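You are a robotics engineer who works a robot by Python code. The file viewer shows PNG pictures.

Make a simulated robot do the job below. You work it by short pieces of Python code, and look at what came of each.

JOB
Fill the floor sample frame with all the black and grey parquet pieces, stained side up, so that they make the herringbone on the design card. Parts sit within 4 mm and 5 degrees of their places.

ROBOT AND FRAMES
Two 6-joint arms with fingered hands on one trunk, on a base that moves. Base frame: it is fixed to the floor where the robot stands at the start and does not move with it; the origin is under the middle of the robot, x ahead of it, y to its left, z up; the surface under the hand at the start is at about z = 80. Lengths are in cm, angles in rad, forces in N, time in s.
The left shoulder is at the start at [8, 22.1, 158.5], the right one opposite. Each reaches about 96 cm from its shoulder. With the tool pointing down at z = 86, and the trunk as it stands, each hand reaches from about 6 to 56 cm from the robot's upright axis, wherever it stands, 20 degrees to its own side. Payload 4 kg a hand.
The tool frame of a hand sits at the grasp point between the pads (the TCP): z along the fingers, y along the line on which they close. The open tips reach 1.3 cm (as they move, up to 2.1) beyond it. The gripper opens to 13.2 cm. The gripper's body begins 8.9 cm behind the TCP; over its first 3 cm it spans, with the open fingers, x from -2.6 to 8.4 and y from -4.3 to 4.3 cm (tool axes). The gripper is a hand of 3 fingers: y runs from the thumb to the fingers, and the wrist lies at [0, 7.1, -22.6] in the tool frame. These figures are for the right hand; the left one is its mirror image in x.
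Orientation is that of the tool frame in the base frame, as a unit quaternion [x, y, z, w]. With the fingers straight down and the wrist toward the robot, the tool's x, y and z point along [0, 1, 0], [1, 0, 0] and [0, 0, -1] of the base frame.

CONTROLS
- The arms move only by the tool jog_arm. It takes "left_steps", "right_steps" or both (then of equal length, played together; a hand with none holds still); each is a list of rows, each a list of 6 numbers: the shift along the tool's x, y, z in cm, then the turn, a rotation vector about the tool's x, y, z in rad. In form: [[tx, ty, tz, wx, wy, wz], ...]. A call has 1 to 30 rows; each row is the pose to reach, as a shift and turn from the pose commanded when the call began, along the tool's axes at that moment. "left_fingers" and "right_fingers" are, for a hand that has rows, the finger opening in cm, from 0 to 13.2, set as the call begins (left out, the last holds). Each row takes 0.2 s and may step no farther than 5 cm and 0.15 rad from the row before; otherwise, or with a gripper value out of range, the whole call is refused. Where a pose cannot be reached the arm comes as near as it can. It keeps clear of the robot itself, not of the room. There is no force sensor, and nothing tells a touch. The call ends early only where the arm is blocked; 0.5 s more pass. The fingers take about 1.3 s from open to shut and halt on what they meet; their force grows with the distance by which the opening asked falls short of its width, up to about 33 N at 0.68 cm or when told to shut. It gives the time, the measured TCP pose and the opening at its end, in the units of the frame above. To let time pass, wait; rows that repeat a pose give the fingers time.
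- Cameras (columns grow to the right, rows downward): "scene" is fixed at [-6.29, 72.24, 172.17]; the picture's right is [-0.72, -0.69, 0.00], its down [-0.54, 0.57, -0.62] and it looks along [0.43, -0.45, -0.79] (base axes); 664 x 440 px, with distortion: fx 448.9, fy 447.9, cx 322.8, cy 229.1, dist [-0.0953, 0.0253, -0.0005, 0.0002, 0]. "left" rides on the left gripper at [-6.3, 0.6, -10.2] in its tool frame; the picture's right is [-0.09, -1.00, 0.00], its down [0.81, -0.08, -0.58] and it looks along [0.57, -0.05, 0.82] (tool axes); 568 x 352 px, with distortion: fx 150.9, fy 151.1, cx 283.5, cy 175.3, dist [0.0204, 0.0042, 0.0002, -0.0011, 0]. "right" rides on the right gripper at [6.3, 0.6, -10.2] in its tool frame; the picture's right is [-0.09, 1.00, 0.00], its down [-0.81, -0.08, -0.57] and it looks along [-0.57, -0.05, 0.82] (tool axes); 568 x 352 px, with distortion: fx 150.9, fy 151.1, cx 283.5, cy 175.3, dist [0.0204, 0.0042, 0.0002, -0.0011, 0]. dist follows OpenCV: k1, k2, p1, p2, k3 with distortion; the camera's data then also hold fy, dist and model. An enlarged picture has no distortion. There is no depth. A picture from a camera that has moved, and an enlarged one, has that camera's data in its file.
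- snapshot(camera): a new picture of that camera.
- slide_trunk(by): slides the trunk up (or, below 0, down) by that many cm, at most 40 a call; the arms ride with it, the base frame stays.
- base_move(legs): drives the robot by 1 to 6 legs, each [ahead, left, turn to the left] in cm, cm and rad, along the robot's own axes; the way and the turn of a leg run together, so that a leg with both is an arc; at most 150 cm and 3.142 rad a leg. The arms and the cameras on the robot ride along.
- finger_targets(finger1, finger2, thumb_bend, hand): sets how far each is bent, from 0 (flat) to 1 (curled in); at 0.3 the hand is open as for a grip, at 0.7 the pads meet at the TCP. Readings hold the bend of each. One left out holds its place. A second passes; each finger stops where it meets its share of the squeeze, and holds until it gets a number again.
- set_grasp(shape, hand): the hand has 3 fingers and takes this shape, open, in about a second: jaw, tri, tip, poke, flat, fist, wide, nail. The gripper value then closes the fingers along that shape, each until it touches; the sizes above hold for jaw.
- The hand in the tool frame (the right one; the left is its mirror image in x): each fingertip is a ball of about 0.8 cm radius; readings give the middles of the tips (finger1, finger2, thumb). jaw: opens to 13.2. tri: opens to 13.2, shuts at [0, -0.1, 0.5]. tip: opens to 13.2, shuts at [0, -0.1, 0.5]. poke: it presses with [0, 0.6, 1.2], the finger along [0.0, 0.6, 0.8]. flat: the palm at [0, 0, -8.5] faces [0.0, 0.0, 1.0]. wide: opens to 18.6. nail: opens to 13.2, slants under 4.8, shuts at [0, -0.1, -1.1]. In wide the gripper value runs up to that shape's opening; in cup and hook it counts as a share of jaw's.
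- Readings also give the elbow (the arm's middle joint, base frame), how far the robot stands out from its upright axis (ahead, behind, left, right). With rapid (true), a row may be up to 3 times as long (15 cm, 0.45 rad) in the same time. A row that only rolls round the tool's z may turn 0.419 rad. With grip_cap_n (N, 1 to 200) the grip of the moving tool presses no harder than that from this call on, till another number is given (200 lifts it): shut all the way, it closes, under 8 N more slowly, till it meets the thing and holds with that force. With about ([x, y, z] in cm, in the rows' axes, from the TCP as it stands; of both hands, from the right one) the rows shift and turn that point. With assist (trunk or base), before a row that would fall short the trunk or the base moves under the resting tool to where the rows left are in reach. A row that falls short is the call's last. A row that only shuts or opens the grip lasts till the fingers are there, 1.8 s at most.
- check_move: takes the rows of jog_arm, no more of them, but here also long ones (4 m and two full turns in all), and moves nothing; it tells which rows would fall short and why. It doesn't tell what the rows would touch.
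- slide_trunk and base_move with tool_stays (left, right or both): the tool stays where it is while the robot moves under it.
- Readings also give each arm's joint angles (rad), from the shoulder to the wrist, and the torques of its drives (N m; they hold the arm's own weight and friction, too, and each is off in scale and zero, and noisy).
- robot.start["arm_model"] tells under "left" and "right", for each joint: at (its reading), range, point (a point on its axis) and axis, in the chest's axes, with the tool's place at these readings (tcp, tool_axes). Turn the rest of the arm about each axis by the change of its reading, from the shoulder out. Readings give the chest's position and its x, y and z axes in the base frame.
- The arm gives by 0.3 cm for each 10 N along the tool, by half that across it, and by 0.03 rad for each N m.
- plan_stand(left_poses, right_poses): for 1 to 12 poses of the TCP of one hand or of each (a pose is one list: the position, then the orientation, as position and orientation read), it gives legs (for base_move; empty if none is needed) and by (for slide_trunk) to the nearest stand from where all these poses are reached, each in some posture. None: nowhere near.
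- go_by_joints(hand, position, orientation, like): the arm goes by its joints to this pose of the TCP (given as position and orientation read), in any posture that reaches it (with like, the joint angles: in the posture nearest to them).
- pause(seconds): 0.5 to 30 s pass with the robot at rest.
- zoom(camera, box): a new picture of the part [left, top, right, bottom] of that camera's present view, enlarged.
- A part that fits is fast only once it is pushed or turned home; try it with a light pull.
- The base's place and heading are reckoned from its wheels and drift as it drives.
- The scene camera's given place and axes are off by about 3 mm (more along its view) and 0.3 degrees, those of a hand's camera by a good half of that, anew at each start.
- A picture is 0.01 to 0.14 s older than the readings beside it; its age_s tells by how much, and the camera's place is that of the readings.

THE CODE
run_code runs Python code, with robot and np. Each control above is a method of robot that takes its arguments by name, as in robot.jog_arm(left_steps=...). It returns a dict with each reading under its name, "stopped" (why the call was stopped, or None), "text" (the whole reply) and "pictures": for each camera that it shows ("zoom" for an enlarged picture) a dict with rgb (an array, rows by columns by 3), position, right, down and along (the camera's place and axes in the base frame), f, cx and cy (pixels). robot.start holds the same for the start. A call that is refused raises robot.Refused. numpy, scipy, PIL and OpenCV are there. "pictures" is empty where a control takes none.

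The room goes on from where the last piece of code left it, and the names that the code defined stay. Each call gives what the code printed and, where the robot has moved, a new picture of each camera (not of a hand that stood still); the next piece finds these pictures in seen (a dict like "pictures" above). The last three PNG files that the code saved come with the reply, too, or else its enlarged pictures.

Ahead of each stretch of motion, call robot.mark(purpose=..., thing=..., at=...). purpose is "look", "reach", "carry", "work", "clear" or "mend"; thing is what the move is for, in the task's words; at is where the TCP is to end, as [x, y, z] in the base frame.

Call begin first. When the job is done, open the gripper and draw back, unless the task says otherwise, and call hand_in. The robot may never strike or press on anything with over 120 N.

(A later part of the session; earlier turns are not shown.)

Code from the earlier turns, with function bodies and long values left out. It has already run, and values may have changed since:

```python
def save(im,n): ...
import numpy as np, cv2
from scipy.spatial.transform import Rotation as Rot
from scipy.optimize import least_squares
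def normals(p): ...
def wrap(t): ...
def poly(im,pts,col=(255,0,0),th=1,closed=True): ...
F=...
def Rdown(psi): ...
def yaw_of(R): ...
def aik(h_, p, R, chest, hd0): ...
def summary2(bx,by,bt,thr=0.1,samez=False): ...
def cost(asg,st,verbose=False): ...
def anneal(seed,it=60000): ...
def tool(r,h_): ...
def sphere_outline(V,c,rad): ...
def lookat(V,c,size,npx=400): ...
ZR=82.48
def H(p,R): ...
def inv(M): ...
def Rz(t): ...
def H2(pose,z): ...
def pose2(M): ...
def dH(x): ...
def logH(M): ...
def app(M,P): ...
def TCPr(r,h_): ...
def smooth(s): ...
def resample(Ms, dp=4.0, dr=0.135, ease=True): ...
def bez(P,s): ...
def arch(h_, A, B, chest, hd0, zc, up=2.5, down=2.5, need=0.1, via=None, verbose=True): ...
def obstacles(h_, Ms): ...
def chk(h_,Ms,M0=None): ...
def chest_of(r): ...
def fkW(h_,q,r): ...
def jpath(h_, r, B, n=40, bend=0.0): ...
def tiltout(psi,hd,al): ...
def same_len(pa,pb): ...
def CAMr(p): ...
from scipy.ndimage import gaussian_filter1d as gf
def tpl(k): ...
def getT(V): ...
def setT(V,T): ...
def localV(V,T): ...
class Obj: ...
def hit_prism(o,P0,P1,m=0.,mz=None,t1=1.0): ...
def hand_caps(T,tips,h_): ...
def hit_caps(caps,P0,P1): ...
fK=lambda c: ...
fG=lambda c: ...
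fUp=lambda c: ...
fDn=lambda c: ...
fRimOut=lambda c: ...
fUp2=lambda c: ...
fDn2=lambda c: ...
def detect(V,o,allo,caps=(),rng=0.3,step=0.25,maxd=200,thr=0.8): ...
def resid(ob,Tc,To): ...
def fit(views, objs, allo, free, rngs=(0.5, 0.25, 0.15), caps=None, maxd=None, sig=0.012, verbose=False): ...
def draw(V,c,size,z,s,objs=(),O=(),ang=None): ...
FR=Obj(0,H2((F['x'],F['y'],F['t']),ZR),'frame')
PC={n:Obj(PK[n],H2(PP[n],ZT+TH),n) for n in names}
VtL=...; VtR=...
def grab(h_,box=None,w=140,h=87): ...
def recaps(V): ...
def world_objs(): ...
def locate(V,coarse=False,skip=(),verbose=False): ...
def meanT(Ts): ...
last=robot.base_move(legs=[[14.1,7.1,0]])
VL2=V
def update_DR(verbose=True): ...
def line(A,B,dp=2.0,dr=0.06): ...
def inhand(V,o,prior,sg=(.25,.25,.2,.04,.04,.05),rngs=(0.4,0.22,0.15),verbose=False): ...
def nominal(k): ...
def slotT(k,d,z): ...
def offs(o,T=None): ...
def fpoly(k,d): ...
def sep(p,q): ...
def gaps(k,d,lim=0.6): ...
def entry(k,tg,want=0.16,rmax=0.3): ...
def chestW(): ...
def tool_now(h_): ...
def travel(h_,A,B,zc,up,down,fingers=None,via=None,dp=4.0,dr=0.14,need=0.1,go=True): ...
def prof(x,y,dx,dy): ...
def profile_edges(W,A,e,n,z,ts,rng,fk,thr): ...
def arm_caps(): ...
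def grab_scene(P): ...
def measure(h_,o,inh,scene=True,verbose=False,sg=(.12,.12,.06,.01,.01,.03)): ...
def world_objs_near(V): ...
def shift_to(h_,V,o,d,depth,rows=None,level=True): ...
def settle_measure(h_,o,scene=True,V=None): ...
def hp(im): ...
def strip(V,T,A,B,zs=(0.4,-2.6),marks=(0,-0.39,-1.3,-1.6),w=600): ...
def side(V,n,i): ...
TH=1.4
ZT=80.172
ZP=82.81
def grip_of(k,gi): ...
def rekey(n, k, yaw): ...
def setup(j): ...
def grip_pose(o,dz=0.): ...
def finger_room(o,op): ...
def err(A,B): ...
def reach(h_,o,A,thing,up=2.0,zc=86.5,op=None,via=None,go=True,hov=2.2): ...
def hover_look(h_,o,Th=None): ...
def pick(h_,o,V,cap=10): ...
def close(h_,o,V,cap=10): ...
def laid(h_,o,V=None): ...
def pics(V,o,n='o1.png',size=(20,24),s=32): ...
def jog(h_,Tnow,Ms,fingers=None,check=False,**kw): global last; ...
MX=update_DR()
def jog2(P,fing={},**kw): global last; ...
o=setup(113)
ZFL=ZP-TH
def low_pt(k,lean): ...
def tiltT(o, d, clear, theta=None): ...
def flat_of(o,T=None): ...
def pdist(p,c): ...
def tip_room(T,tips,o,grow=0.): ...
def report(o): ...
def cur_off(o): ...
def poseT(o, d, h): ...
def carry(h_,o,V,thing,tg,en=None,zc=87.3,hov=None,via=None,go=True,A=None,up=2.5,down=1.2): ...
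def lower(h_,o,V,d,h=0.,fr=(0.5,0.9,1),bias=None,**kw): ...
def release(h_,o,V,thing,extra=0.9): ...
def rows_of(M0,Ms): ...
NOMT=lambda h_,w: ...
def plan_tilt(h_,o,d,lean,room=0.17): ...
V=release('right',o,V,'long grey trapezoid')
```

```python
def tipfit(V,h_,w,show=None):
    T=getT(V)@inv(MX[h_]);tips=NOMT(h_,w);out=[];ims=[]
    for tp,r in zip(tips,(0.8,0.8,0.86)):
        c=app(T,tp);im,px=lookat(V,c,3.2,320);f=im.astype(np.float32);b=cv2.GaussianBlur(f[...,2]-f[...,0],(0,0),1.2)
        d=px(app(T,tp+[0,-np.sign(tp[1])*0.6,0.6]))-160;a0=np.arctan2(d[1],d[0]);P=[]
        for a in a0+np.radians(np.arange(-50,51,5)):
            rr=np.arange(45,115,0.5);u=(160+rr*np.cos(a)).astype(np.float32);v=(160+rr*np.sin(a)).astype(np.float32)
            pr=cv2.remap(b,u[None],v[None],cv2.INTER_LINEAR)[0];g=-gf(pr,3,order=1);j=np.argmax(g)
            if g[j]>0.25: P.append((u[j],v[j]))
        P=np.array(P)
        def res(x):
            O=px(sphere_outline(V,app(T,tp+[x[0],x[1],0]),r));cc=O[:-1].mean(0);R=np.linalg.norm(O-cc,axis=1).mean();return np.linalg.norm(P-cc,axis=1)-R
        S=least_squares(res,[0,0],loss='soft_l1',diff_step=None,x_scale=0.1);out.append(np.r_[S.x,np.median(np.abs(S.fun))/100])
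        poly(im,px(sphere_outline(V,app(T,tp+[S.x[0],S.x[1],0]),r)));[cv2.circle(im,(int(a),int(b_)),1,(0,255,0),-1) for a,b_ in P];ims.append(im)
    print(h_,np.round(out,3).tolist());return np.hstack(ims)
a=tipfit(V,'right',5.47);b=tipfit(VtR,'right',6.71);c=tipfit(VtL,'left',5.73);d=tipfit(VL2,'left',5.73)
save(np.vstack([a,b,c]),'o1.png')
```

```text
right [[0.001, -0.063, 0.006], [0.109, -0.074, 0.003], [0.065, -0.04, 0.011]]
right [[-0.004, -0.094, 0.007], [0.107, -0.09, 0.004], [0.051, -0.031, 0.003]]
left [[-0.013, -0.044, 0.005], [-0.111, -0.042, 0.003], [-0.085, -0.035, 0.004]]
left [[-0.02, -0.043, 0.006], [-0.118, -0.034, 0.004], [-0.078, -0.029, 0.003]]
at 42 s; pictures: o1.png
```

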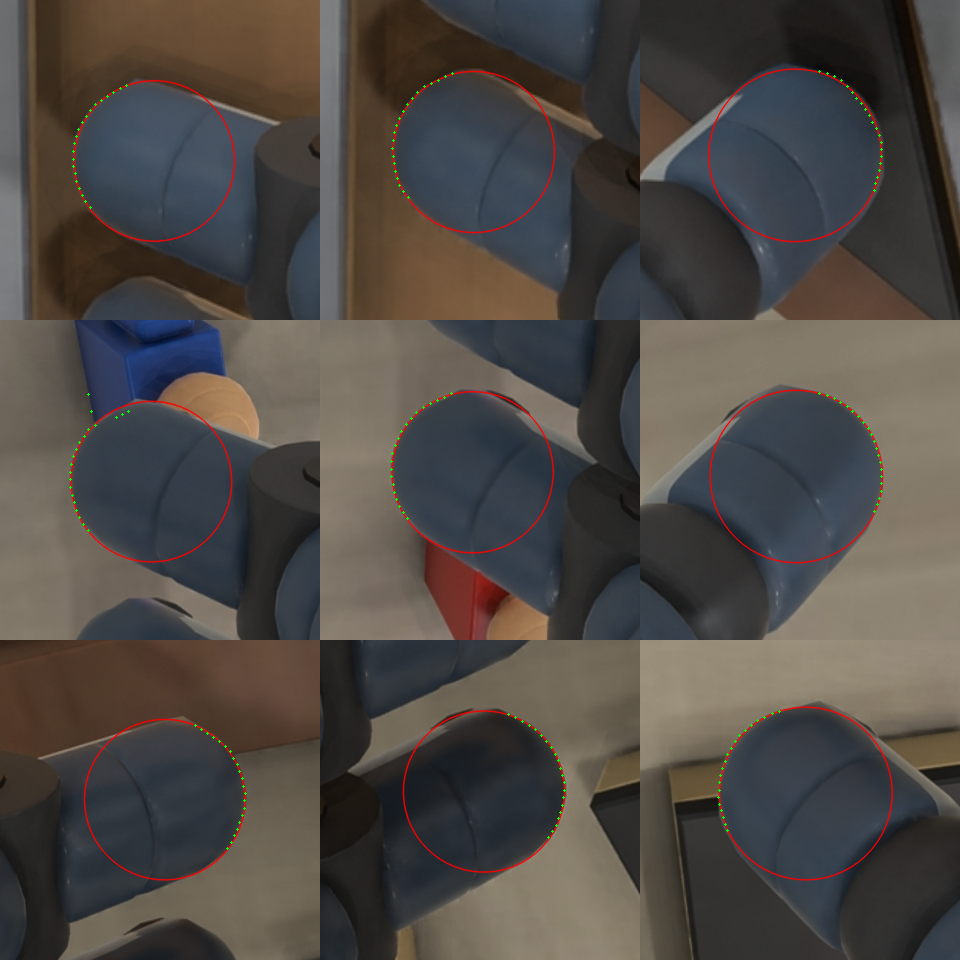

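```python
MX['right'][1,3]+=0.06;MX['left'][1,3]+=0.04;V.tool=getT(V)@inv(MX['right'])
lib14=r'''
def relaid(h_,os_,V=None,scene=True):
    # fit laid pieces anew (after a push)
    for q in os_: q.held=True
    if V is None: V=grab(h_);locate(V)
    Sv=grab_scene(np.vstack([q.poly() for q in os_])) if scene else None;vs=[V]+([Sv] if scene else []);al=[q for q in PC.values()]
    f2=fit(vs,os_,al,[(q,(.15,.15,0,0,0,.02),q.T.copy()) for q in os_],rngs=(0.3,0.2,0.15))
    for q in os_: q.held=False
    V.O=V.f['O']+f2['O'];V.Sv=Sv
    for q,sd in zip(os_,f2['sd']): print('  ',q.name,q.k,'offset',offs(q).round(3),'sd',sd[[0,1,5]].round(3),'gaps',gaps(q.k,offs(q)),[(x['V'].name[0],x['i'],len(x['r']),round(float(np.median(x['r'])),3)) for x in f2['O'] if x['o'] is q])
    return V
def nudge(h_,o,V,to,thing,also={},go=True):
    # push piece o with the low tips so that it ends at offset 'to'
    tips=NOMT(h_,last[h_+'_grip_width']);X=app(inv(FR.T)@V.tool,tips);low=[0,1] if X[0,2]<X[2,2] else [2]
    d=offs(o);p=fpoly(o.k,d);gp=[pdist(p,X[i,:2])-(0.8 if i<2 else 0.88) for i in low];n=-o.lean
    mv=np.asarray(to)[:2]-d[:2]+n*(np.mean(gp)+0.02);print('gap',np.round(gp,3),'tip heights',(X[:,2]+ZR-ZFL).round(2),'move',mv.round(3),'tip room',tip_room(V.tool,tips,o))
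    if not go: return
    A=V.tool;dv=FR.T[:3,:3]@np.r_[mv,0];B=H(A[:3,3]+dv,A[:3,:3])
    robot.mark(purpose='work',thing=thing,at=B[:3,3].tolist())
    jog(h_,A,[H(A[:3,3]+dv*s,A[:3,:3]) for s in (0.5,0.9,1)])
    o.T=slotT(o.k,np.r_[to[:2],0],ZP)
    for q,t in also.items(): q.T=slotT(q.k,t,ZP)
    V=relaid(h_,[o]+list(also));print('  hand err',err(V.tool,B));return V
'''
open('lib14.py','w').write(lib14);exec(lib14)
V=nudge('right',o,V,[-0.065,0.06],'long grey trapezoid',{PC['L6']:[-0.04,-0.02,0]});pics(V,o)
```

```text
gap [0.446 0.464] tip heights [0.97 1.   2.67] move [-0.585  0.583] tip room [0.1  0.13 0.31]
locate right n 383 med 0.005 sd [0.0167 0.0076 0.0085 0.0003 0.0004 0.0004] world-read [-0.047 -0.063  0.029] [ 0.0004 -0.0002 -0.0025]
   R10 3 offset [-0.011  0.004 -0.005] sd [0.006 0.006 0.001] gaps {'l': 0.031, 2: 0.023} [('r', 0, 24, -0.004), ('r', 1, 40, -0.001), ('r', 2, 17, 0.003), ('s', 0, 24, 0.011), ('s', 1, 34, 0.004)]
   L6 2 offset [ 0.027 -0.063 -0.009] sd [0.04  0.03  0.005] gaps {'l': 0.036, 'b': 0.186, 1: 0.08, 3: 0.023} [('r', 0, 14, -0.007), ('r', 1, 12, 0.0), ('s', 0, 13, 0.005)]
  hand err [-0.016 -0.03   0.043 -0.001  0.    -0.   ]
at 43 s; pictures: scene, right, o1.png
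```

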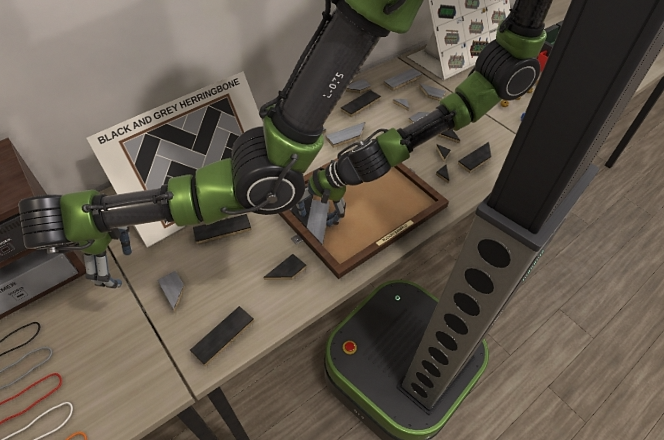

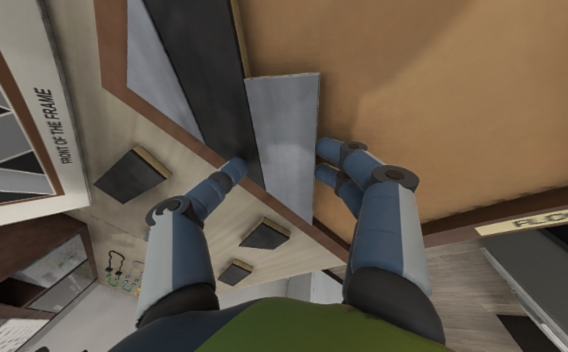

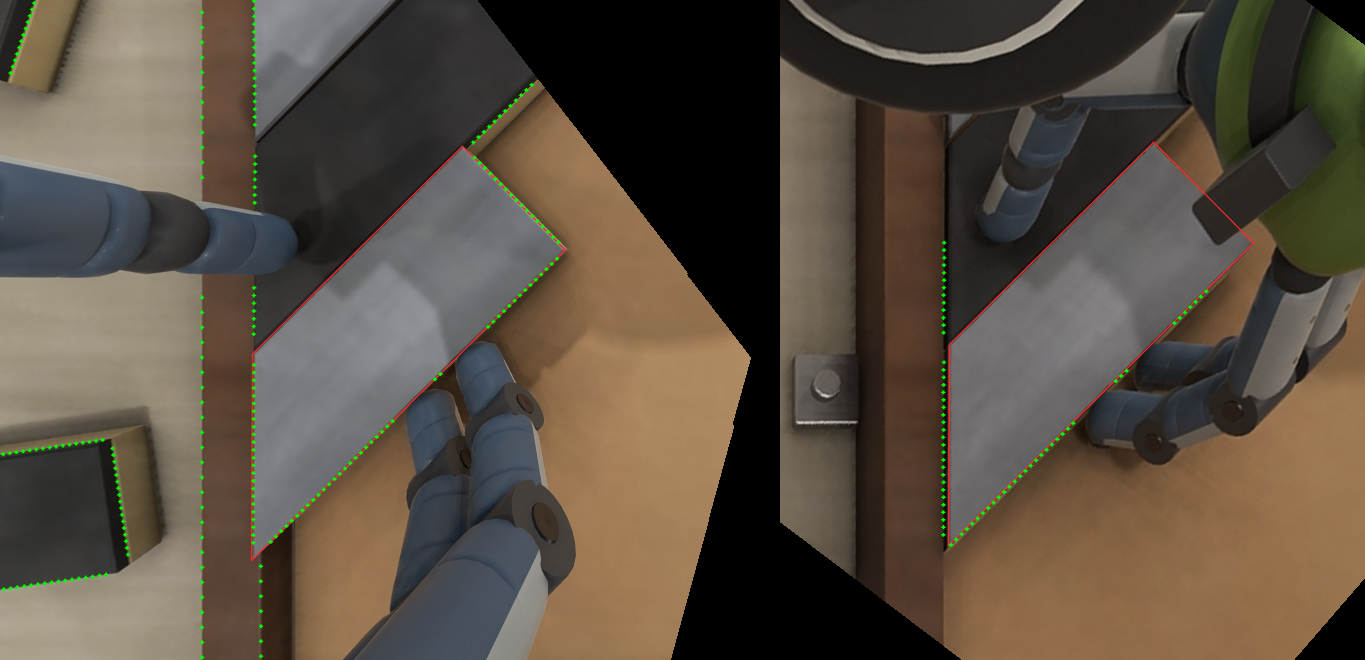

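```python
o=setup(134);V=reach('right',o,V.tool,'long black trapezoid',up=2.5,zc=87.5,via=[46,-8]);pics(V,o)
```

```text
finger room 2.94
right turn -225 deg, tilt 0.00, margins 0.76 0.19 0.27, q7 -2.03>-0.74, elbow z>121
rows 29 card, wall (15.1, 35.6) other hand 38.1 {'rapid': True}
Traceback (most recent call last):
  File "code57", line 2, in <module>
    o=setup(134);V=reach('right',o,V.tool,'long black trapezoid',up=2.5,zc=87.5,via=[46,-8]);pics(V,o)
                   ~~~~~^^^^^^^^^^^^^^^^^^^^^^^^^^^^^^^^^^^^^^^^^^^^^^^^^^^^^^^^^^^^^^^^^^^^
  File "code47", line 9, in jog
    if bad: raise RuntimeError(str(bad))
            ^^^^^^^^^^^^^^^^^^^^^^^^^^^^
RuntimeError: ["row 24, 25, 26, 27, 28, 29 (row 24: the arm would meet the robot's body; short by 1.3 cm and 0.087 rad; another posture of the arm reaches the last pose; with assist the robot looks for a place from which the rows are in reach)"]
at 43 s; pictures: scene
```

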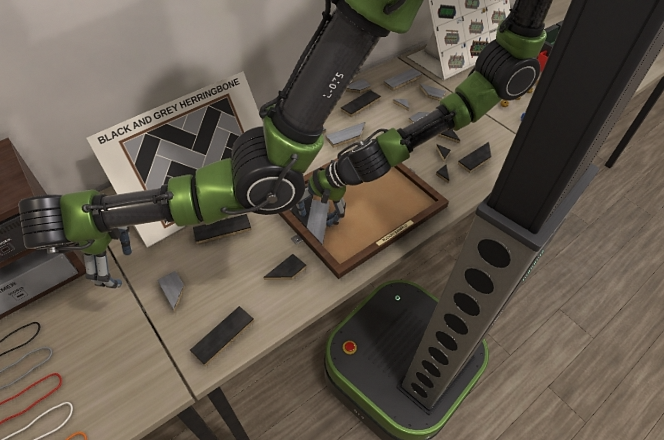

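```python
A=V.tool;Th=grip_pose(o,2.2)
for via in ([46,-8],[55,-25],[55,-35],[50,-40]):
    Ms=arch('right',A,Th,chestW(),0.,87.5,2.5,0.8,via=via);R=resample(Ms,4,0.15);M=np.array(R);q,m,el=aik('right',M[:,:3,3],M[:,:3,:3],chestW(),0.)
    print(via,(el-chestW())[16::2].round().tolist());c=robot.check_move(right_steps=rows_of(A,R));print([c[k][:130] for k in c if 'short' in k])
```

```text
right turn -225 deg, tilt 0.00, margins 0.76 0.19 0.27, q7 -2.03>-0.74, elbow z>121
[46, -8] [[-1.0, -28.0, -36.0], [-4.0, -26.0, -36.0], [-6.0, -23.0, -35.0], [-5.0, -18.0, -35.0], [-3.0, -15.0, -35.0], [0.0, -14.0, -36.0], [2.0, -14.0, -36.0]]
["row 24, 25, 26, 27, 28, 29 (row 24: the arm would meet the robot's body; short by 1.3 cm and 0.087 rad; another posture of the arm"]
right turn -225 deg, tilt 0.00, margins 0.76 0.26 0.27, q7 -2.03>-0.74, elbow z>121
[55, -25] [[-2.0, -24.0, -37.0], [-2.0, -22.0, -36.0], [-2.0, -20.0, -36.0], [-2.0, -18.0, -36.0], [-1.0, -16.0, -36.0], [1.0, -14.0, -36.0], [2.0, -14.0, -36.0]]
[]
right turn -225 deg, tilt 0.00, margins 0.76 0.26 0.27, q7 -2.03>-0.74, elbow z>121
[55, -35] [[-2.0, -22.0, -36.0], [-1.0, -20.0, -37.0], [-1.0, -19.0, -37.0], [-1.0, -17.0, -36.0], [-0.0, -16.0, -36.0], [1.0, -14.0, -36.0], [2.0, -14.0, -36.0]]
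[]
right turn -225 deg, tilt 0.00, margins 0.76 0.26 0.27, q7 -2.03>-0.74, elbow z>121
[50, -40] [[-4.0, -20.0, -36.0], [-2.0, -19.0, -36.0], [-1.0, -18.0, -36.0], [-0.0, -16.0, -36.0], [0.0, -15.0, -36.0], [1.0, -14.0, -36.0], [2.0, -14.0, -36.0]]
[]
at 43 s; pictures: scene
```

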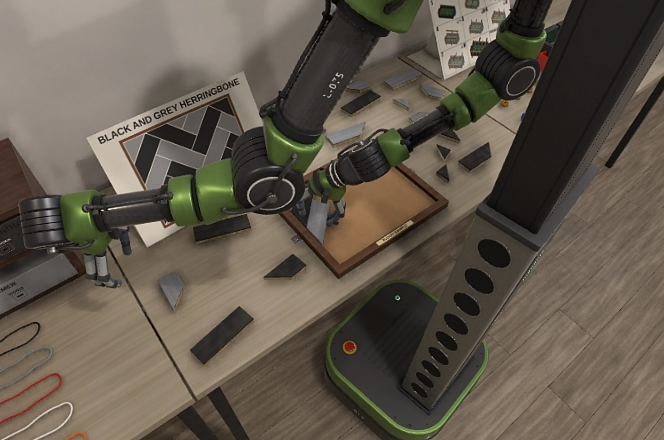

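```python
src=open('lib7.py').read().replace("    print('rows',len(R),","    M_=np.array(Ms);e_=aik(h_,M_[:,:3,3],M_[:,:3,:3],chestW(),0.)[2]-chestW();eb=np.hypot(e_[:,0]+13,np.maximum(np.abs(e_[:,1])-9,0)).min()-12\n    print('elbow room %.1f'%eb,'rows',len(R),").replace("if ob[0]<1.5 or hh<2:","if ob[0]<1.5 or hh<2 or eb<1:");open('lib7.py','w').write(src);exec(src[src.index('def travel'):src.index('def report')])
V=reach('right',o,A,'long black trapezoid',up=2.5,zc=87.5,via=[55,-28]);pics(V,o)
```

```text
finger room 2.94
right turn -225 deg, tilt 0.00, margins 0.76 0.26 0.27, q7 -2.03>-0.74, elbow z>121
elbow room 1.9 rows 29 card, wall (13.8, 31.1) other hand 38.1 {'rapid': True}
locate right n 272 med 0.002 sd [0.013  0.0143 0.0104 0.0009 0.0008 0.0005] world-read [ 0.148 -0.009  0.013] [-0.0017  0.0002  0.001 ]
  hover err [ 0.063  0.033 -0.209  0.001 -0.    -0.001]
  piece refit [ 0.001  0.002 -0.   ] 132 0.003
at 50 s; pictures: scene, right, o1.png
```

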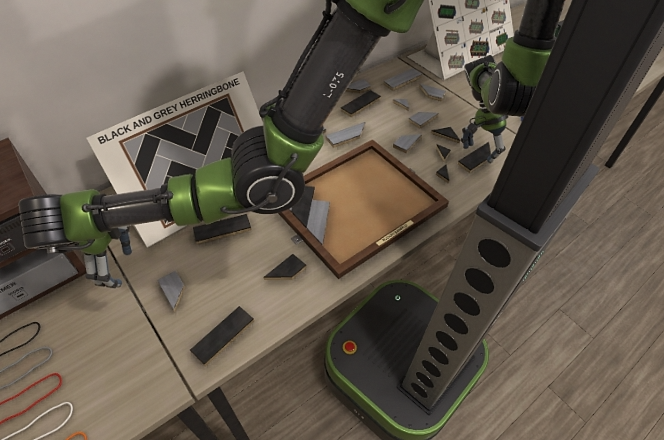

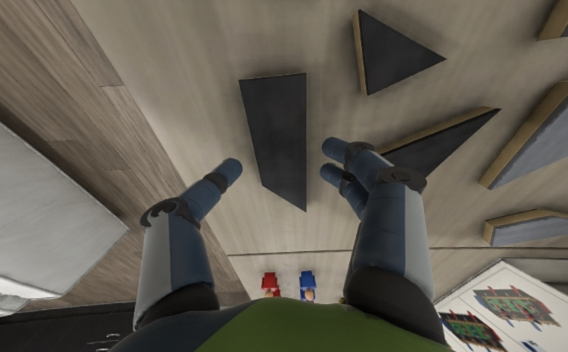

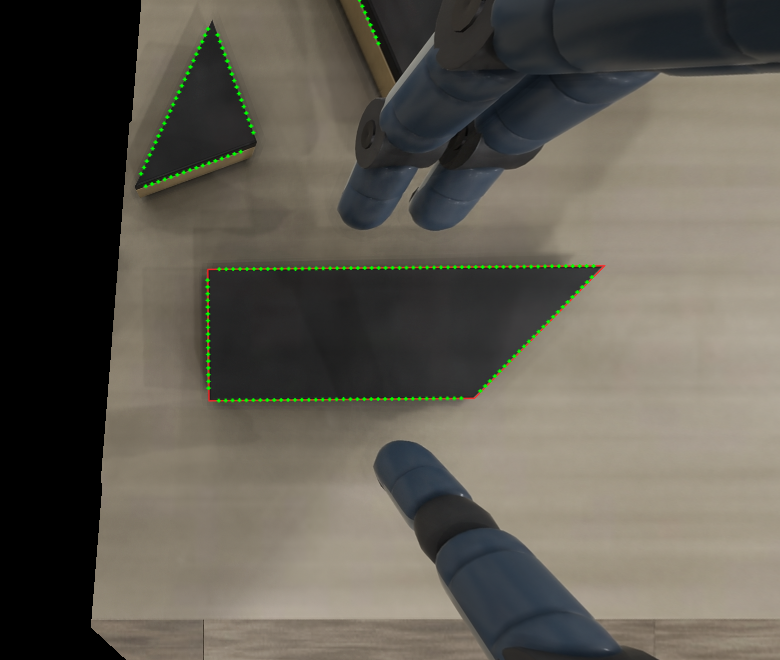

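```python
lib15=r'''
def gaps3(o,T,lim=0.4):
    # clearances of the piece at pose T, for its parts that are below the rim or the laid tops
    p=tpl(o.k);P=[]
    for i in range(len(p)):
        for s in np.linspace(0,1,25)[:-1]: P.append(np.r_[p[i]+(p[(i+1)%len(p)]-p[i])*s,-TH])
        for z in np.linspace(-TH,0,15): P.append(np.r_[p[i],z])
    X=app(inv(FR.T)@T,np.array(P));g={};Y=X[X[:,2]<0]
    if len(Y): g={'l':Y[:,0].min()+F['W']/2,'r':F['W']/2-Y[:,0].max(),'f':Y[:,1].min()+F['H']/2,'b':F['H']/2-Y[:,1].max()}
    Y=X[X[:,2]<ZP-ZR][:,:2]
    for q in PC.values():
        if getattr(q,'placed',False) and q is not o and len(Y):
            pq=fpoly(q.k,offs(q));g[q.k]=((Y[:,None]-pq[None])*normals(pq)[None]).sum(-1).max(1).min()
    return {a:round(float(b),3) for a,b in g.items() if b<lim}
def nudge(h_,o,V,to,thing,also={},go=True,give=0.09):
    tips=NOMT(h_,last[h_+'_grip_width']);X=app(inv(FR.T)@V.tool,tips);low=[0,1] if X[0,2]<X[2,2] else [2]
    d=offs(o);p=fpoly(o.k,d);gp=[pdist(p,X[i,:2])-(0.8 if i<2 else 0.88) for i in low];n=-o.lean
    m1=n*(np.mean(gp)+give);m2=m1+np.asarray(to)[:2]-d[:2];A=V.tool;W_=lambda m:H(A[:3,3]+FR.T[:3,:3]@np.r_[m,0],A[:3,:3]);B=W_(m2)
    print('gap',np.round(gp,3),'tip heights',(X[:,2]+ZR-ZFL).round(2),'move',m2.round(3),'tip room',tip_room(V.tool,tips,o),tip_room(B,tips,o))
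    if not go: return
    robot.mark(purpose='work',thing=thing,at=B[:3,3].tolist())
    jog(h_,A,[W_(m1*0.85),W_(m1+(m2-m1)*0.75),B])
    o.T=slotT(o.k,np.r_[to[:2],0],ZP)
    for q,t in also.items(): q.T=slotT(q.k,t,ZP)
    V=relaid(h_,[o]+list(also));print('  hand err',err(V.tool,B));return V
'''
open('lib15.py','w').write(lib15);exec(lib15)
V=pick('right',o,V);print(logH(o.inh).round(3))
plan_tilt('right',o,[0.08,0.08,0],[1,-1])
for d in ([0.06,0.06,0],[0.1,0.1,0],[0.12,0.12,0],[0.1,0.14,0]): print(d,gaps(4,d),gaps3(o,poseT(o,d,0)))
carry('right',o,V,'long black trapezoid',[0.1,0.1,0],en=[0.12,0.1,0],go=False,zc=88.5,via=[55,-28]);pics(V,o)
```

```text
locate right n 223 med 0.003 sd [0.0138 0.0177 0.0137 0.0014 0.0009 0.0007] world-read [0.109 0.115 0.036] [-0.0014  0.0007 -0.0009]
  grip pose err [0.024 0.094 0.014 0.001 0.001 0.   ]
locate right n 99 med 0.002 sd [0.0277 0.0305 0.038  0.0022 0.0024 0.0016] world-read [0.096 0.118 0.033] [-0.0005  0.0001  0.0016]
  grip 4.43 hand moved [-0.013 -0.007 -0.013  0.001 -0.001 -0.   ]
piece R15 n 108 med 0.003 sd [0.0052 0.0087 0.0142 0.0024 0.0038 0.0011] moved [ 0.015 -0.007  0.052 -0.     0.002 -0.002] top z 81.624 tips z [-0.29 -0.2  -0.11]
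[-0.092  0.178  0.248  2.901  1.206  0.005]
theta 0.22 clear 0.12 tip room [0.26 0.25 0.21] [0.14 0.13 0.33] q [-1.35 -0.13 -0.    1.31 -0.99 -0.68 -1.78] margin 0.52
[0.06, 0.06, 0] {'l': 0.138, 'f': 0.2, 3: 0.084} {'l': 0.138, 'f': 0.061, 3: 0.198}
[0.1, 0.1, 0] {'l': 0.178, 'f': 0.24, 3: 0.084} {'l': 0.178, 'f': 0.101, 3: 0.198}
[0.12, 0.12, 0] {'l': 0.198, 'f': 0.26, 3: 0.084} {'l': 0.198, 'f': 0.121, 3: 0.197}
[0.1, 0.14, 0] {'l': 0.178, 'f': 0.28, 3: 0.055} {'l': 0.178, 'f': 0.141, 3: 0.169}
entry [0.12 0.1  0.  ] {'l': 0.198, 'f': 0.24, 3: 0.098} target {'l': 0.178, 'f': 0.24, 3: 0.084}
right turn 225 deg, tilt 0.24, margins 0.33 0.06 0.52, q7 -0.70>-1.85, elbow z>121
elbow room -4.3 rows 29 card, wall (23.1, 38.3) other hand 40.0 {'rapid': True}
["row 3, 4, 5, 6, 7, 8, 9, 10, 11, 12, 13, 14, 15, 16, 17, 18, 19, 20, 21, 22, 23, 24, 25, 26, 27, 28, 29 (row 3: the arm would meet the robot's body; short by 0.5 cm and 0.052 rad; another posture of the arm reaches the last pose; with assist the robot looks for a place from which the rows are in reach)"]
at 53 s; pictures: scene, right, o1.png
```

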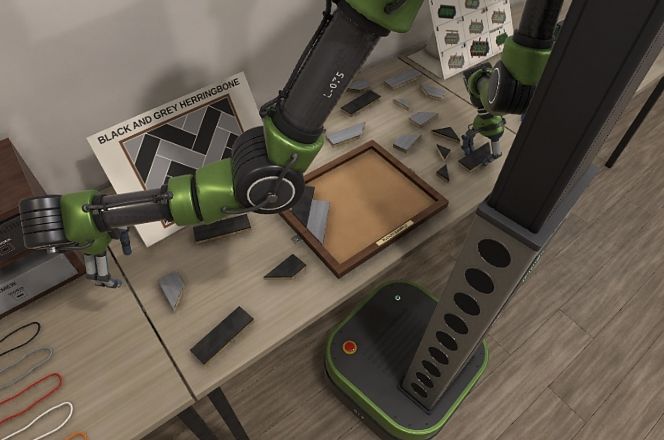

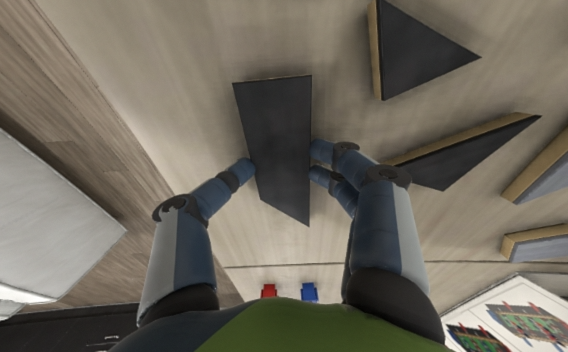

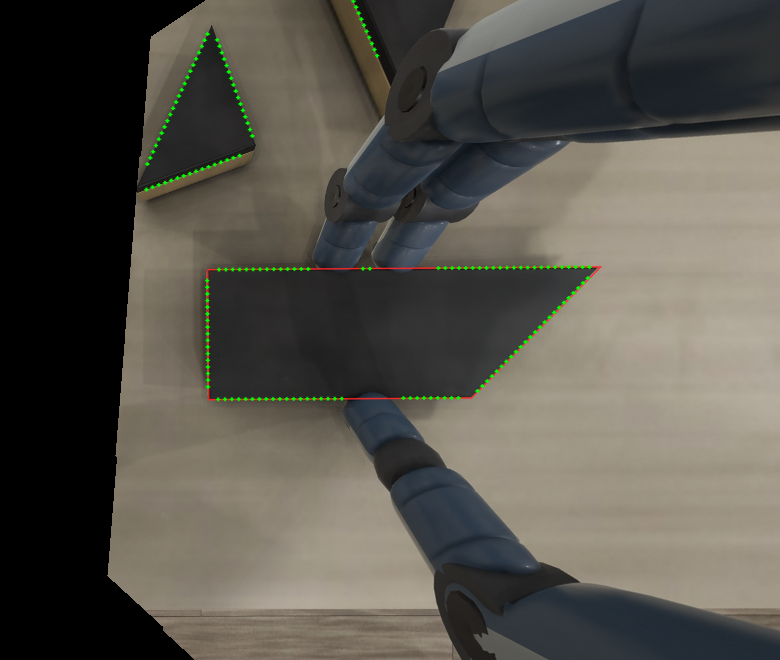

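```python
lib16=r'''
def elbow_room(el,chest):
    e=el-chest;return np.hypot(e[...,0]+13,np.maximum(np.abs(e[...,1])-9,0))-12
def arch(h_,A,B,chest,hd0,zc,up=2.5,down=2.5,need=0.1,via=None,verbose=True):
    pa,pb=A[:3,3],B[:3,3]
    qa=aik(h_,pa,A[:3,:3],chest,hd0)[0];qb=aik(h_,pb,B[:3,:3],chest,hd0)[0];sg=1 if h_=='left' else -1
    ya,yb=yaw_of(A),yaw_of(B);ha,hb=qa[0]*sg+hd0,qb[0]*sg+hd0
    ra,rb=wrap(ya-ha),wrap(yb-hb)
    if abs(qa[6])>2 and np.sign(ra)!=np.sign(qa[6]*sg): ra-=2*np.pi*np.sign(ra)
    if abs(qb[6])>2 and np.sign(rb)!=np.sign(qb[6]*sg): rb-=2*np.pi*np.sign(rb)
    dy=(hb-ha)+(rb-ra)
    Ea=Rot.from_matrix(Rdown(ya).T@A[:3,:3]).as_rotvec();Eb=Rot.from_matrix(Rdown(yb).T@B[:3,:3]).as_rotvec()
    a1=pa+[0,0,up];b1=pb+[0,0,down];S=np.linspace(0,1,61);e=smooth(S);sh=chest[:2]+[7.6,sg*22.1];mid=(a1[:2]+b1[:2])/2;L=np.linalg.norm(b1[:2]-a1[:2])
    t=(b1[:2]-a1[:2])/max(L,1e-6);nn=np.array([-t[1],t[0]]);nn*=np.sign(nn@(mid-sh)+1e-6*nn[0]) if abs(nn@(mid-sh))>8 else np.sign(nn[0])
    vias=[np.array(via,float)] if via is not None else [mid+nn*L*b+t*L*c for b in (0,0.1,0.2,0.3,0.45,0.6) for c in ((0,) if b==0 else (0,-0.25,0.25))]
    z0=a1[2]+(b1[2]-a1[2])*e;z=z0+np.maximum(zc-z0,0)*np.abs(np.sin(np.pi*S))**0.8;best=None
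    for v in vias:
        xy=(1-e)[:,None]**2*a1[:2]+2*(e*(1-e))[:,None]*v+e[:,None]**2*b1[:2];P=np.r_[[pa],np.c_[xy,z],[pb]];ln=np.linalg.norm(np.diff(xy,axis=0),axis=1).sum()
        hh=np.unwrap(np.arctan2(xy[:,1]-sh[1],xy[:,0]-sh[0]));hh=hh+(ha-hh[0])*(1-e)+wrap(hb-hh[-1])*e
        for gi,g in enumerate((0.5*S+0.5*e,e,e**1.5,1-(1-e)**1.5)):
            y=ya+dy*g;Rd=np.array([Rdown(a) for a in y])@Rot.from_rotvec(Ea*(1-g[:,None])+Eb*g[:,None]).as_matrix()
            for amp in np.arange(0,0.8,0.06):
                al=amp*np.sin(np.pi*g)*(0.5+0.5*np.cos(y-hh))
                R=np.r_[[A[:3,:3]],Rot.from_rotvec(np.c_[np.sin(hh),-np.cos(hh),0*hh]*al[:,None]).as_matrix()@Rd,[B[:3,:3]]]
                q,m,el=aik(h_,P,R,chest,hd0);er=elbow_room(el,chest);mm=m[3:-3].min();nd=min(need,m[:3].min()-0.01,m[-3:].min()-0.01);ne=min(3,er[:2].min()-0.2,er[-2:].min()-0.2)
                c=400*max(0,nd-mm)+10*max(0,ne-er.min())+0.25*(ln-L)+5*al.max()+0.4*(gi>0)+1.0*np.abs(np.diff(q,axis=0)).sum()+50*(np.abs(np.diff(q,axis=0)).max()>0.6)
                if best is None or c<best[0]: best=(c,al.max(),P,R,q,m,el,v,gi)
                if mm>=nd: break
    c,amp,P,R,q,m,el,v,gi=best
    if verbose: print(h_,'turn %.0f deg, tilt %.2f, margins %.2f %.2f %.2f, q7 %.2f>%.2f, elbow z>%.0f'%(np.degrees(dy),amp,m[0],m[3:-3].min(),m[-1],q[0,6],q[-1,6],el[:,2].min()),'via',v.round(),gi)
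    return [H(p,r) for p,r in zip(P,R)]
'''
open('lib16.py','w').write(lib16);exec(lib16)
Ms=carry('right',o,V,'long black trapezoid',[0.1,0.1,0],en=[0.12,0.1,0],go=False,zc=88)
print([round(float(app(M@o.inh,np.c_[tpl(o.k),np.full(len(tpl(o.k)),-TH)])[:,2].min()),1) for M in Ms[::5]])
```

```text
entry [0.12 0.1  0.  ] {'l': 0.198, 'f': 0.24, 3: 0.098} target {'l': 0.178, 'f': 0.24, 3: 0.084}
right turn 225 deg, tilt 0.13, margins 0.33 0.11 0.52, q7 -0.70>-1.85, elbow z>121 via [ 61. -24.] 2
elbow room 3.2 rows 30 card, wall (17.8, 27.2) other hand 40.0 {'rapid': True}
[]
Traceback (most recent call last):
  File "code61", line 36, in <module>
    print([round(float(app(M@o.inh,np.c_[tpl(o.k),np.full(len(tpl(o.k)),-TH)])[:,2].min()),1) for M in Ms[::5]])
                                                                                                       ~~^^^^^
TypeError: 'NoneType' object is not subscriptable
at 53 s; pictures: scene
```

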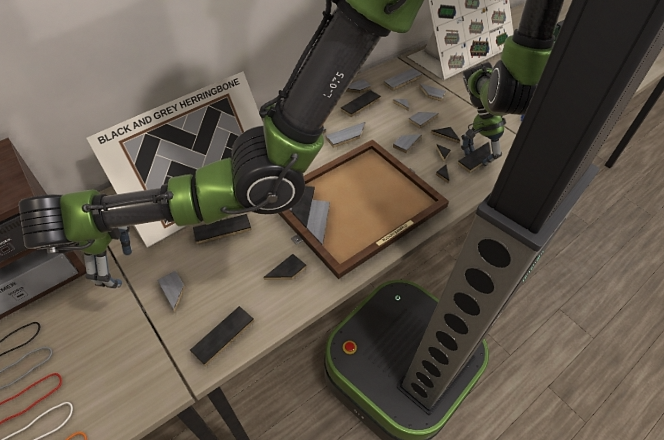

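```python
def low_room(h_,Ms,op):
    P=[NOMT(h_,op)+[0,0,0.95],NOMT(h_,op+5)+[0,0,-3]]
    for q in PC.values():
        if getattr(q,'held',False): P.append(app(q.inh,np.c_[tpl(q.k),np.full(len(tpl(q.k)),-TH)]))
    P=np.vstack(P);best=9
    for M in Ms[1:-1]:
        X=app(M,P);Y=app(inv(FR.T),X);inf=(np.abs(Y[:,0])<F['W']/2+3)&(np.abs(Y[:,1])<F['H']/2+3);best=min(best,(X[:,2]-np.where(inf,ZP,ZT+TH)).min())
    return best
src=open('lib7.py').read().replace("    print('elbow room %.1f'%eb,","    lr=low_room(h_,Ms,fingers or last[h_+'_grip_width'])\n    print('lowest %.1f'%lr,'elbow room %.1f'%eb,").replace("or eb<1:","or eb<1 or lr<0.7:");open('lib7.py','w').write(src);exec(src[src.index('def travel'):src.index('def report')])
V=carry('right',o,V,'long black trapezoid',[0.1,0.1,0],en=[0.12,0.1,0],zc=88);pics(V,o)
```

```text
entry [0.12 0.1  0.  ] {'l': 0.198, 'f': 0.24, 3: 0.098} target {'l': 0.178, 'f': 0.24, 3: 0.084}
right turn 225 deg, tilt 0.13, margins 0.33 0.11 0.52, q7 -0.70>-1.85, elbow z>121 via [ 61. -24.] 2
lowest 1.1 elbow room 3.2 rows 30 card, wall (17.8, 27.2) other hand 40.0 {'rapid': True}
locate right n 282 med 0.004 sd [0.0191 0.0116 0.0144 0.0006 0.0006 0.0004] world-read [ 0.008 -0.003  0.161] [-0.      0.0004 -0.0004]
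  piece: hand-only [ 0.354 -0.197 -0.002] scene pts 73 edges [('r', 0, 20, 0.0), ('r', 1, 34, -0.003), ('r', 2, 17, 0.001), ('r', 3, 26, -0.001), ('s', 0, 24, 0.002), ('s', 1, 29, 0.009), ('s', 3, 20, 0.003)] slip [-0.016 -0.022  0.005  0.006 -0.001  0.   ] grip 4.43
  flat offset [ 0.107  0.057 -0.002] corners over floor [2.82 1.76 1.83 2.87] gaps {'l': 0.173, 'f': 0.204, 3: 0.129}
  tip room [1.87 1.98 1.87]
  hover err [-0.03   0.006 -0.02  -0.001  0.001 -0.001]
at 59 s; pictures: scene, right, o1.png
```

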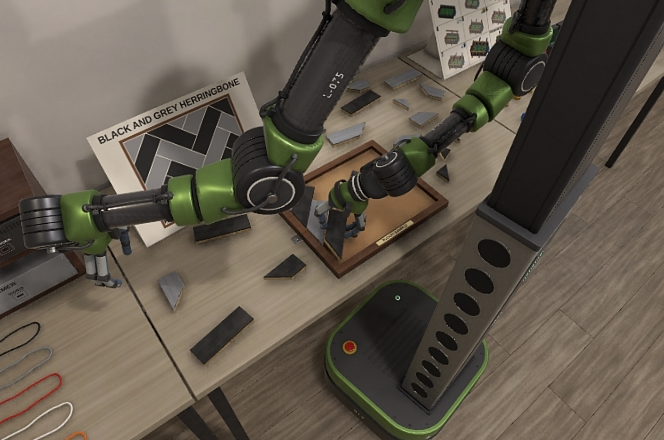

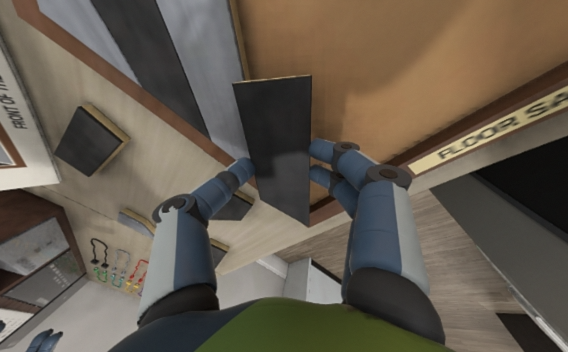

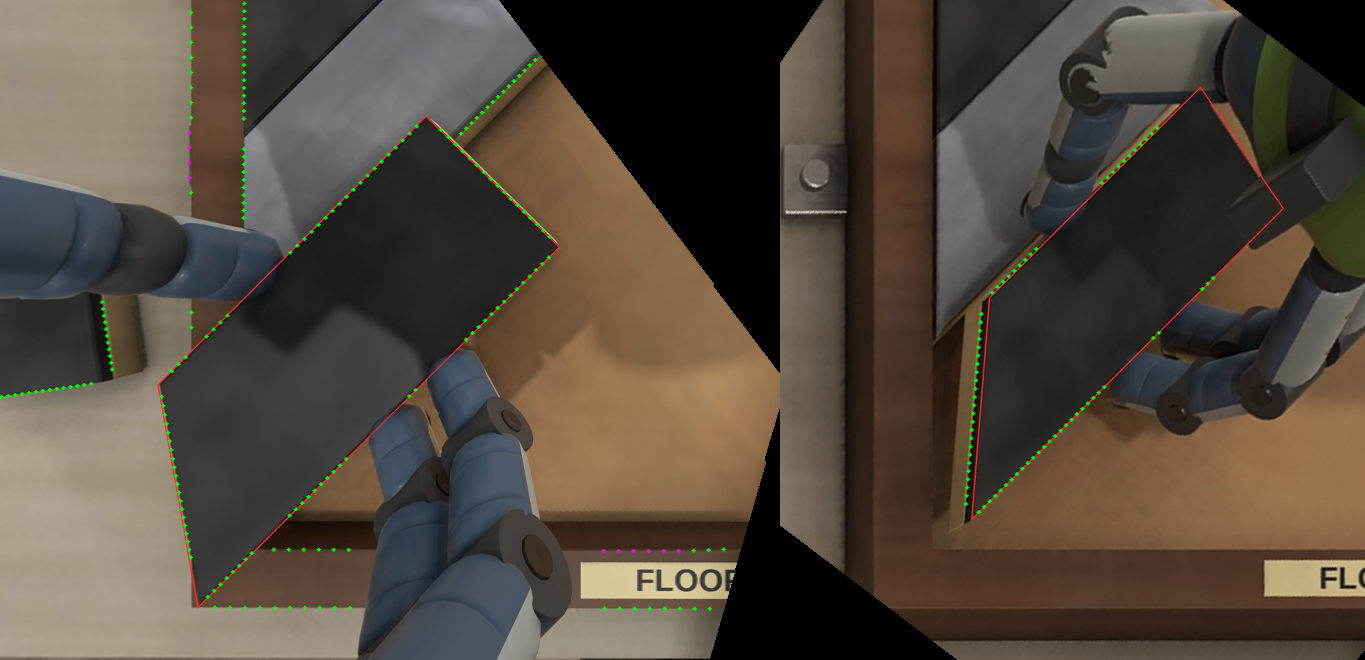

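```python
V=lower('right',o,V,[0.05,0.09,0]);g3=gaps3(o,o.T);print(g3)
if min(g3.values())>0.02 and min(gaps(o.k,cur_off(o)).values())>-0.01:
    V=release('right',o,V,'long black trapezoid')
pics(V,o)
```

```text
locate right n 251 med 0.003 sd [0.0212 0.0179 0.0156 0.0007 0.0006 0.0006] world-read [0.025 0.097 0.094] [ 0.      0.     -0.0023]
  piece: hand-only [ 0.316 -0.148 -0.003] scene pts 65 edges [('r', 0, 24, 0.001), ('r', 1, 32, -0.006), ('r', 2, 17, 0.003), ('r', 3, 26, -0.001), ('s', 0, 24, 0.003), ('s', 1, 32, 0.009), ('s', 3, 18, 0.003)] slip [ 0.001 -0.003  0.001  0.001  0.002  0.   ] grip 4.43
  flat offset [ 0.078  0.108 -0.003] corners over floor [1.25 0.19 0.24 1.29] gaps {'l': 0.136, 'f': 0.259, 3: 0.08}
  tip room [0.3  0.4  0.29]
  asked [ 0.052  0.045 -1.685 -0.002 -0.006 -0.   ] err [ 0.007 -0.027  0.107 -0.002 -0.003 -0.003] torq [-0.48, 5.97, 0.68, 6.15, -0.82, 0.28, -0.09]
{'l': 0.136, 'f': 0.132, 3: 0.197}
locate right n 256 med 0.003 sd [0.0207 0.0175 0.0154 0.0007 0.0006 0.0006] world-read [0.027 0.094 0.094] [-0.0004  0.0001 -0.0024]
  free fit: top [-0.01  0.    0.11  0.07] sd z [0.082 0.018 0.006]
  laid R15 4 sd [0.006 0.006 0.001] edges [('r', 0, 24, -0.0), ('r', 1, 55, -0.008), ('r', 2, 17, -0.001), ('s', 0, 12, -0.002), ('s', 1, 46, 0.007)]
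  offset [ 0.116  0.088 -0.006] gaps {'l': 0.151, 'f': 0.253, 3: 0.129}
  shift on release [ 0.038 -0.019 -0.003]
at 62 s; pictures: scene, right, o1.png
```

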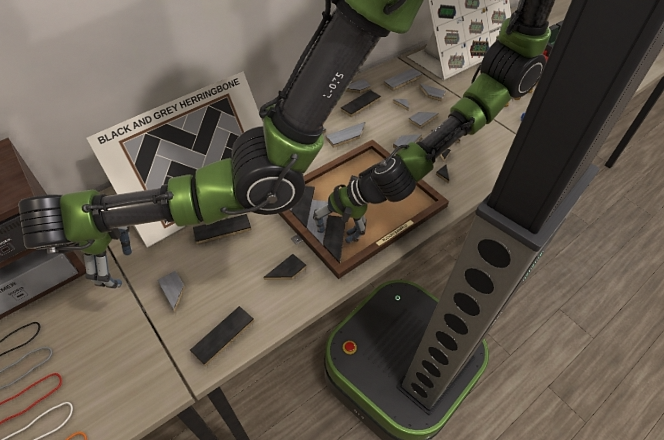

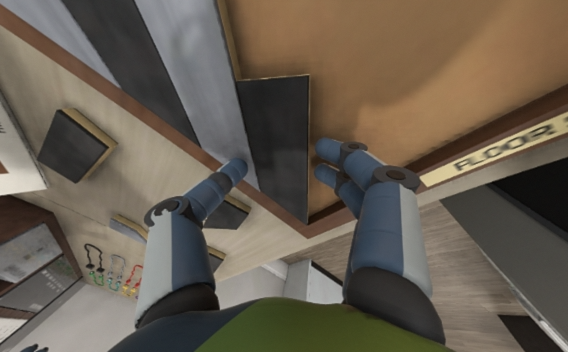

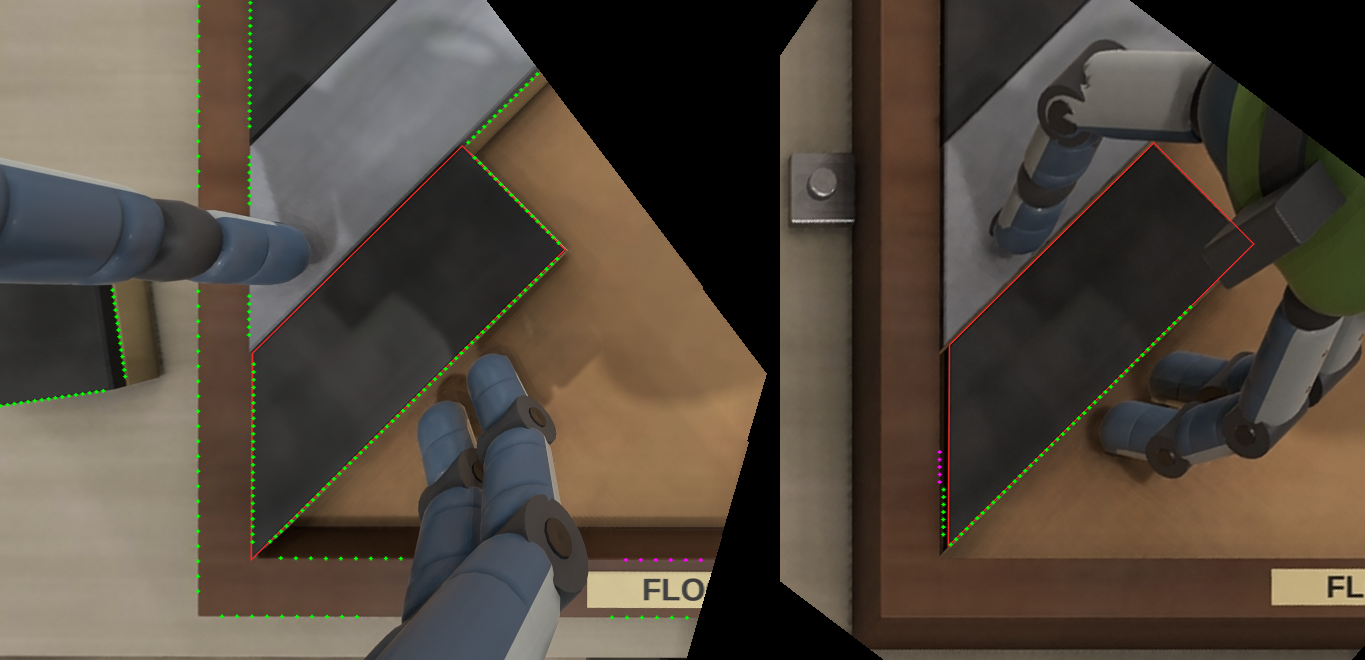

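```python
V=nudge('right',o,V,[-0.08,0.06],'long black trapezoid',{PC['R10']:[-0.03,0.02,-0.004]});pics(V,o)
```

```text
gap [0.566 0.578] tip heights [1.06 1.05 2.74] move [-0.664  0.44 ] tip room [0.19 0.18 0.38] [0.19 0.18 0.38]
locate right n 247 med 0.005 sd [0.0256 0.0138 0.0161 0.0006 0.0007 0.0007] world-read [ 0.037 -0.015  0.107] [-0.001   0.0009 -0.0017]
   R15 4 offset [ 0.027  0.159 -0.004] sd [0.007 0.007 0.001] gaps {'l': 0.075, 'f': 0.316, 3: 0.028} [('r', 0, 24, -0.0), ('r', 1, 38, -0.004), ('r', 2, 17, 0.011), ('s', 0, 24, 0.027), ('s', 1, 32, 0.015)]
   R10 3 offset [-0.024  0.016 -0.003] sd [0.02  0.014 0.002] gaps {'l': 0.03, 2: -0.005, 4: 0.028} [('r', 0, 14, -0.008), ('r', 1, 13, 0.001), ('s', 0, 24, 0.004), ('s', 2, 3, 0.006)]
  hand err [ 0.021 -0.095 -0.017 -0.001  0.001  0.001]
at 63 s; pictures: scene, right, o1.png
```

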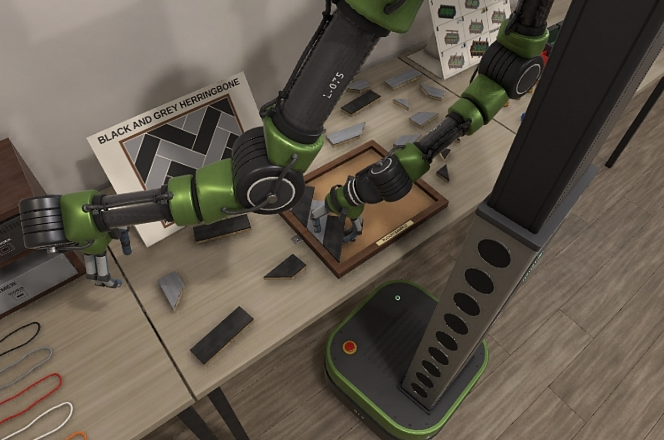

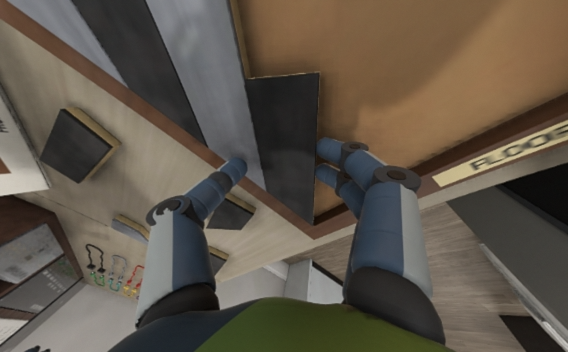

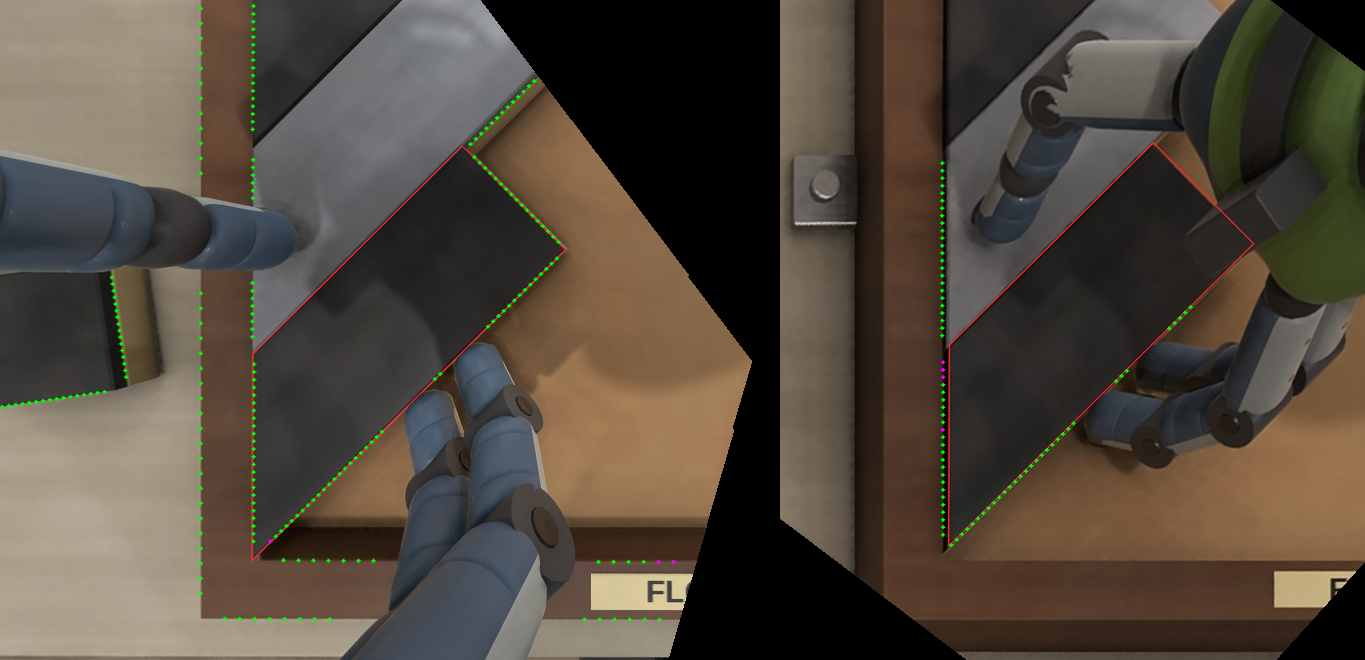

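```python
o=setup(92);V=reach('right',o,V.tool,'short grey trapezoid',up=2.5,zc=87.5);pics(V,o)
```

```text
finger room 6.16
right turn -108 deg, tilt 0.00, margins 0.54 0.54 0.57, q7 -1.80>-2.27, elbow z>121 via [ 61. -11.] 3
lowest 1.1 elbow room 8.4 rows 21 card, wall (14.7, 18.5) other hand 39.3 {}
locate right n 364 med 0.003 sd [0.0097 0.0094 0.0104 0.0004 0.0005 0.0003] world-read [0.1   0.208 0.173] [ 0.0017 -0.0018 -0.0017]
  hover err [ 0.195  0.199 -0.269  0.008 -0.001  0.001]
  piece refit [-0.     0.003 -0.   ] 94 0.003
at 68 s; pictures: scene, right, o1.png
```

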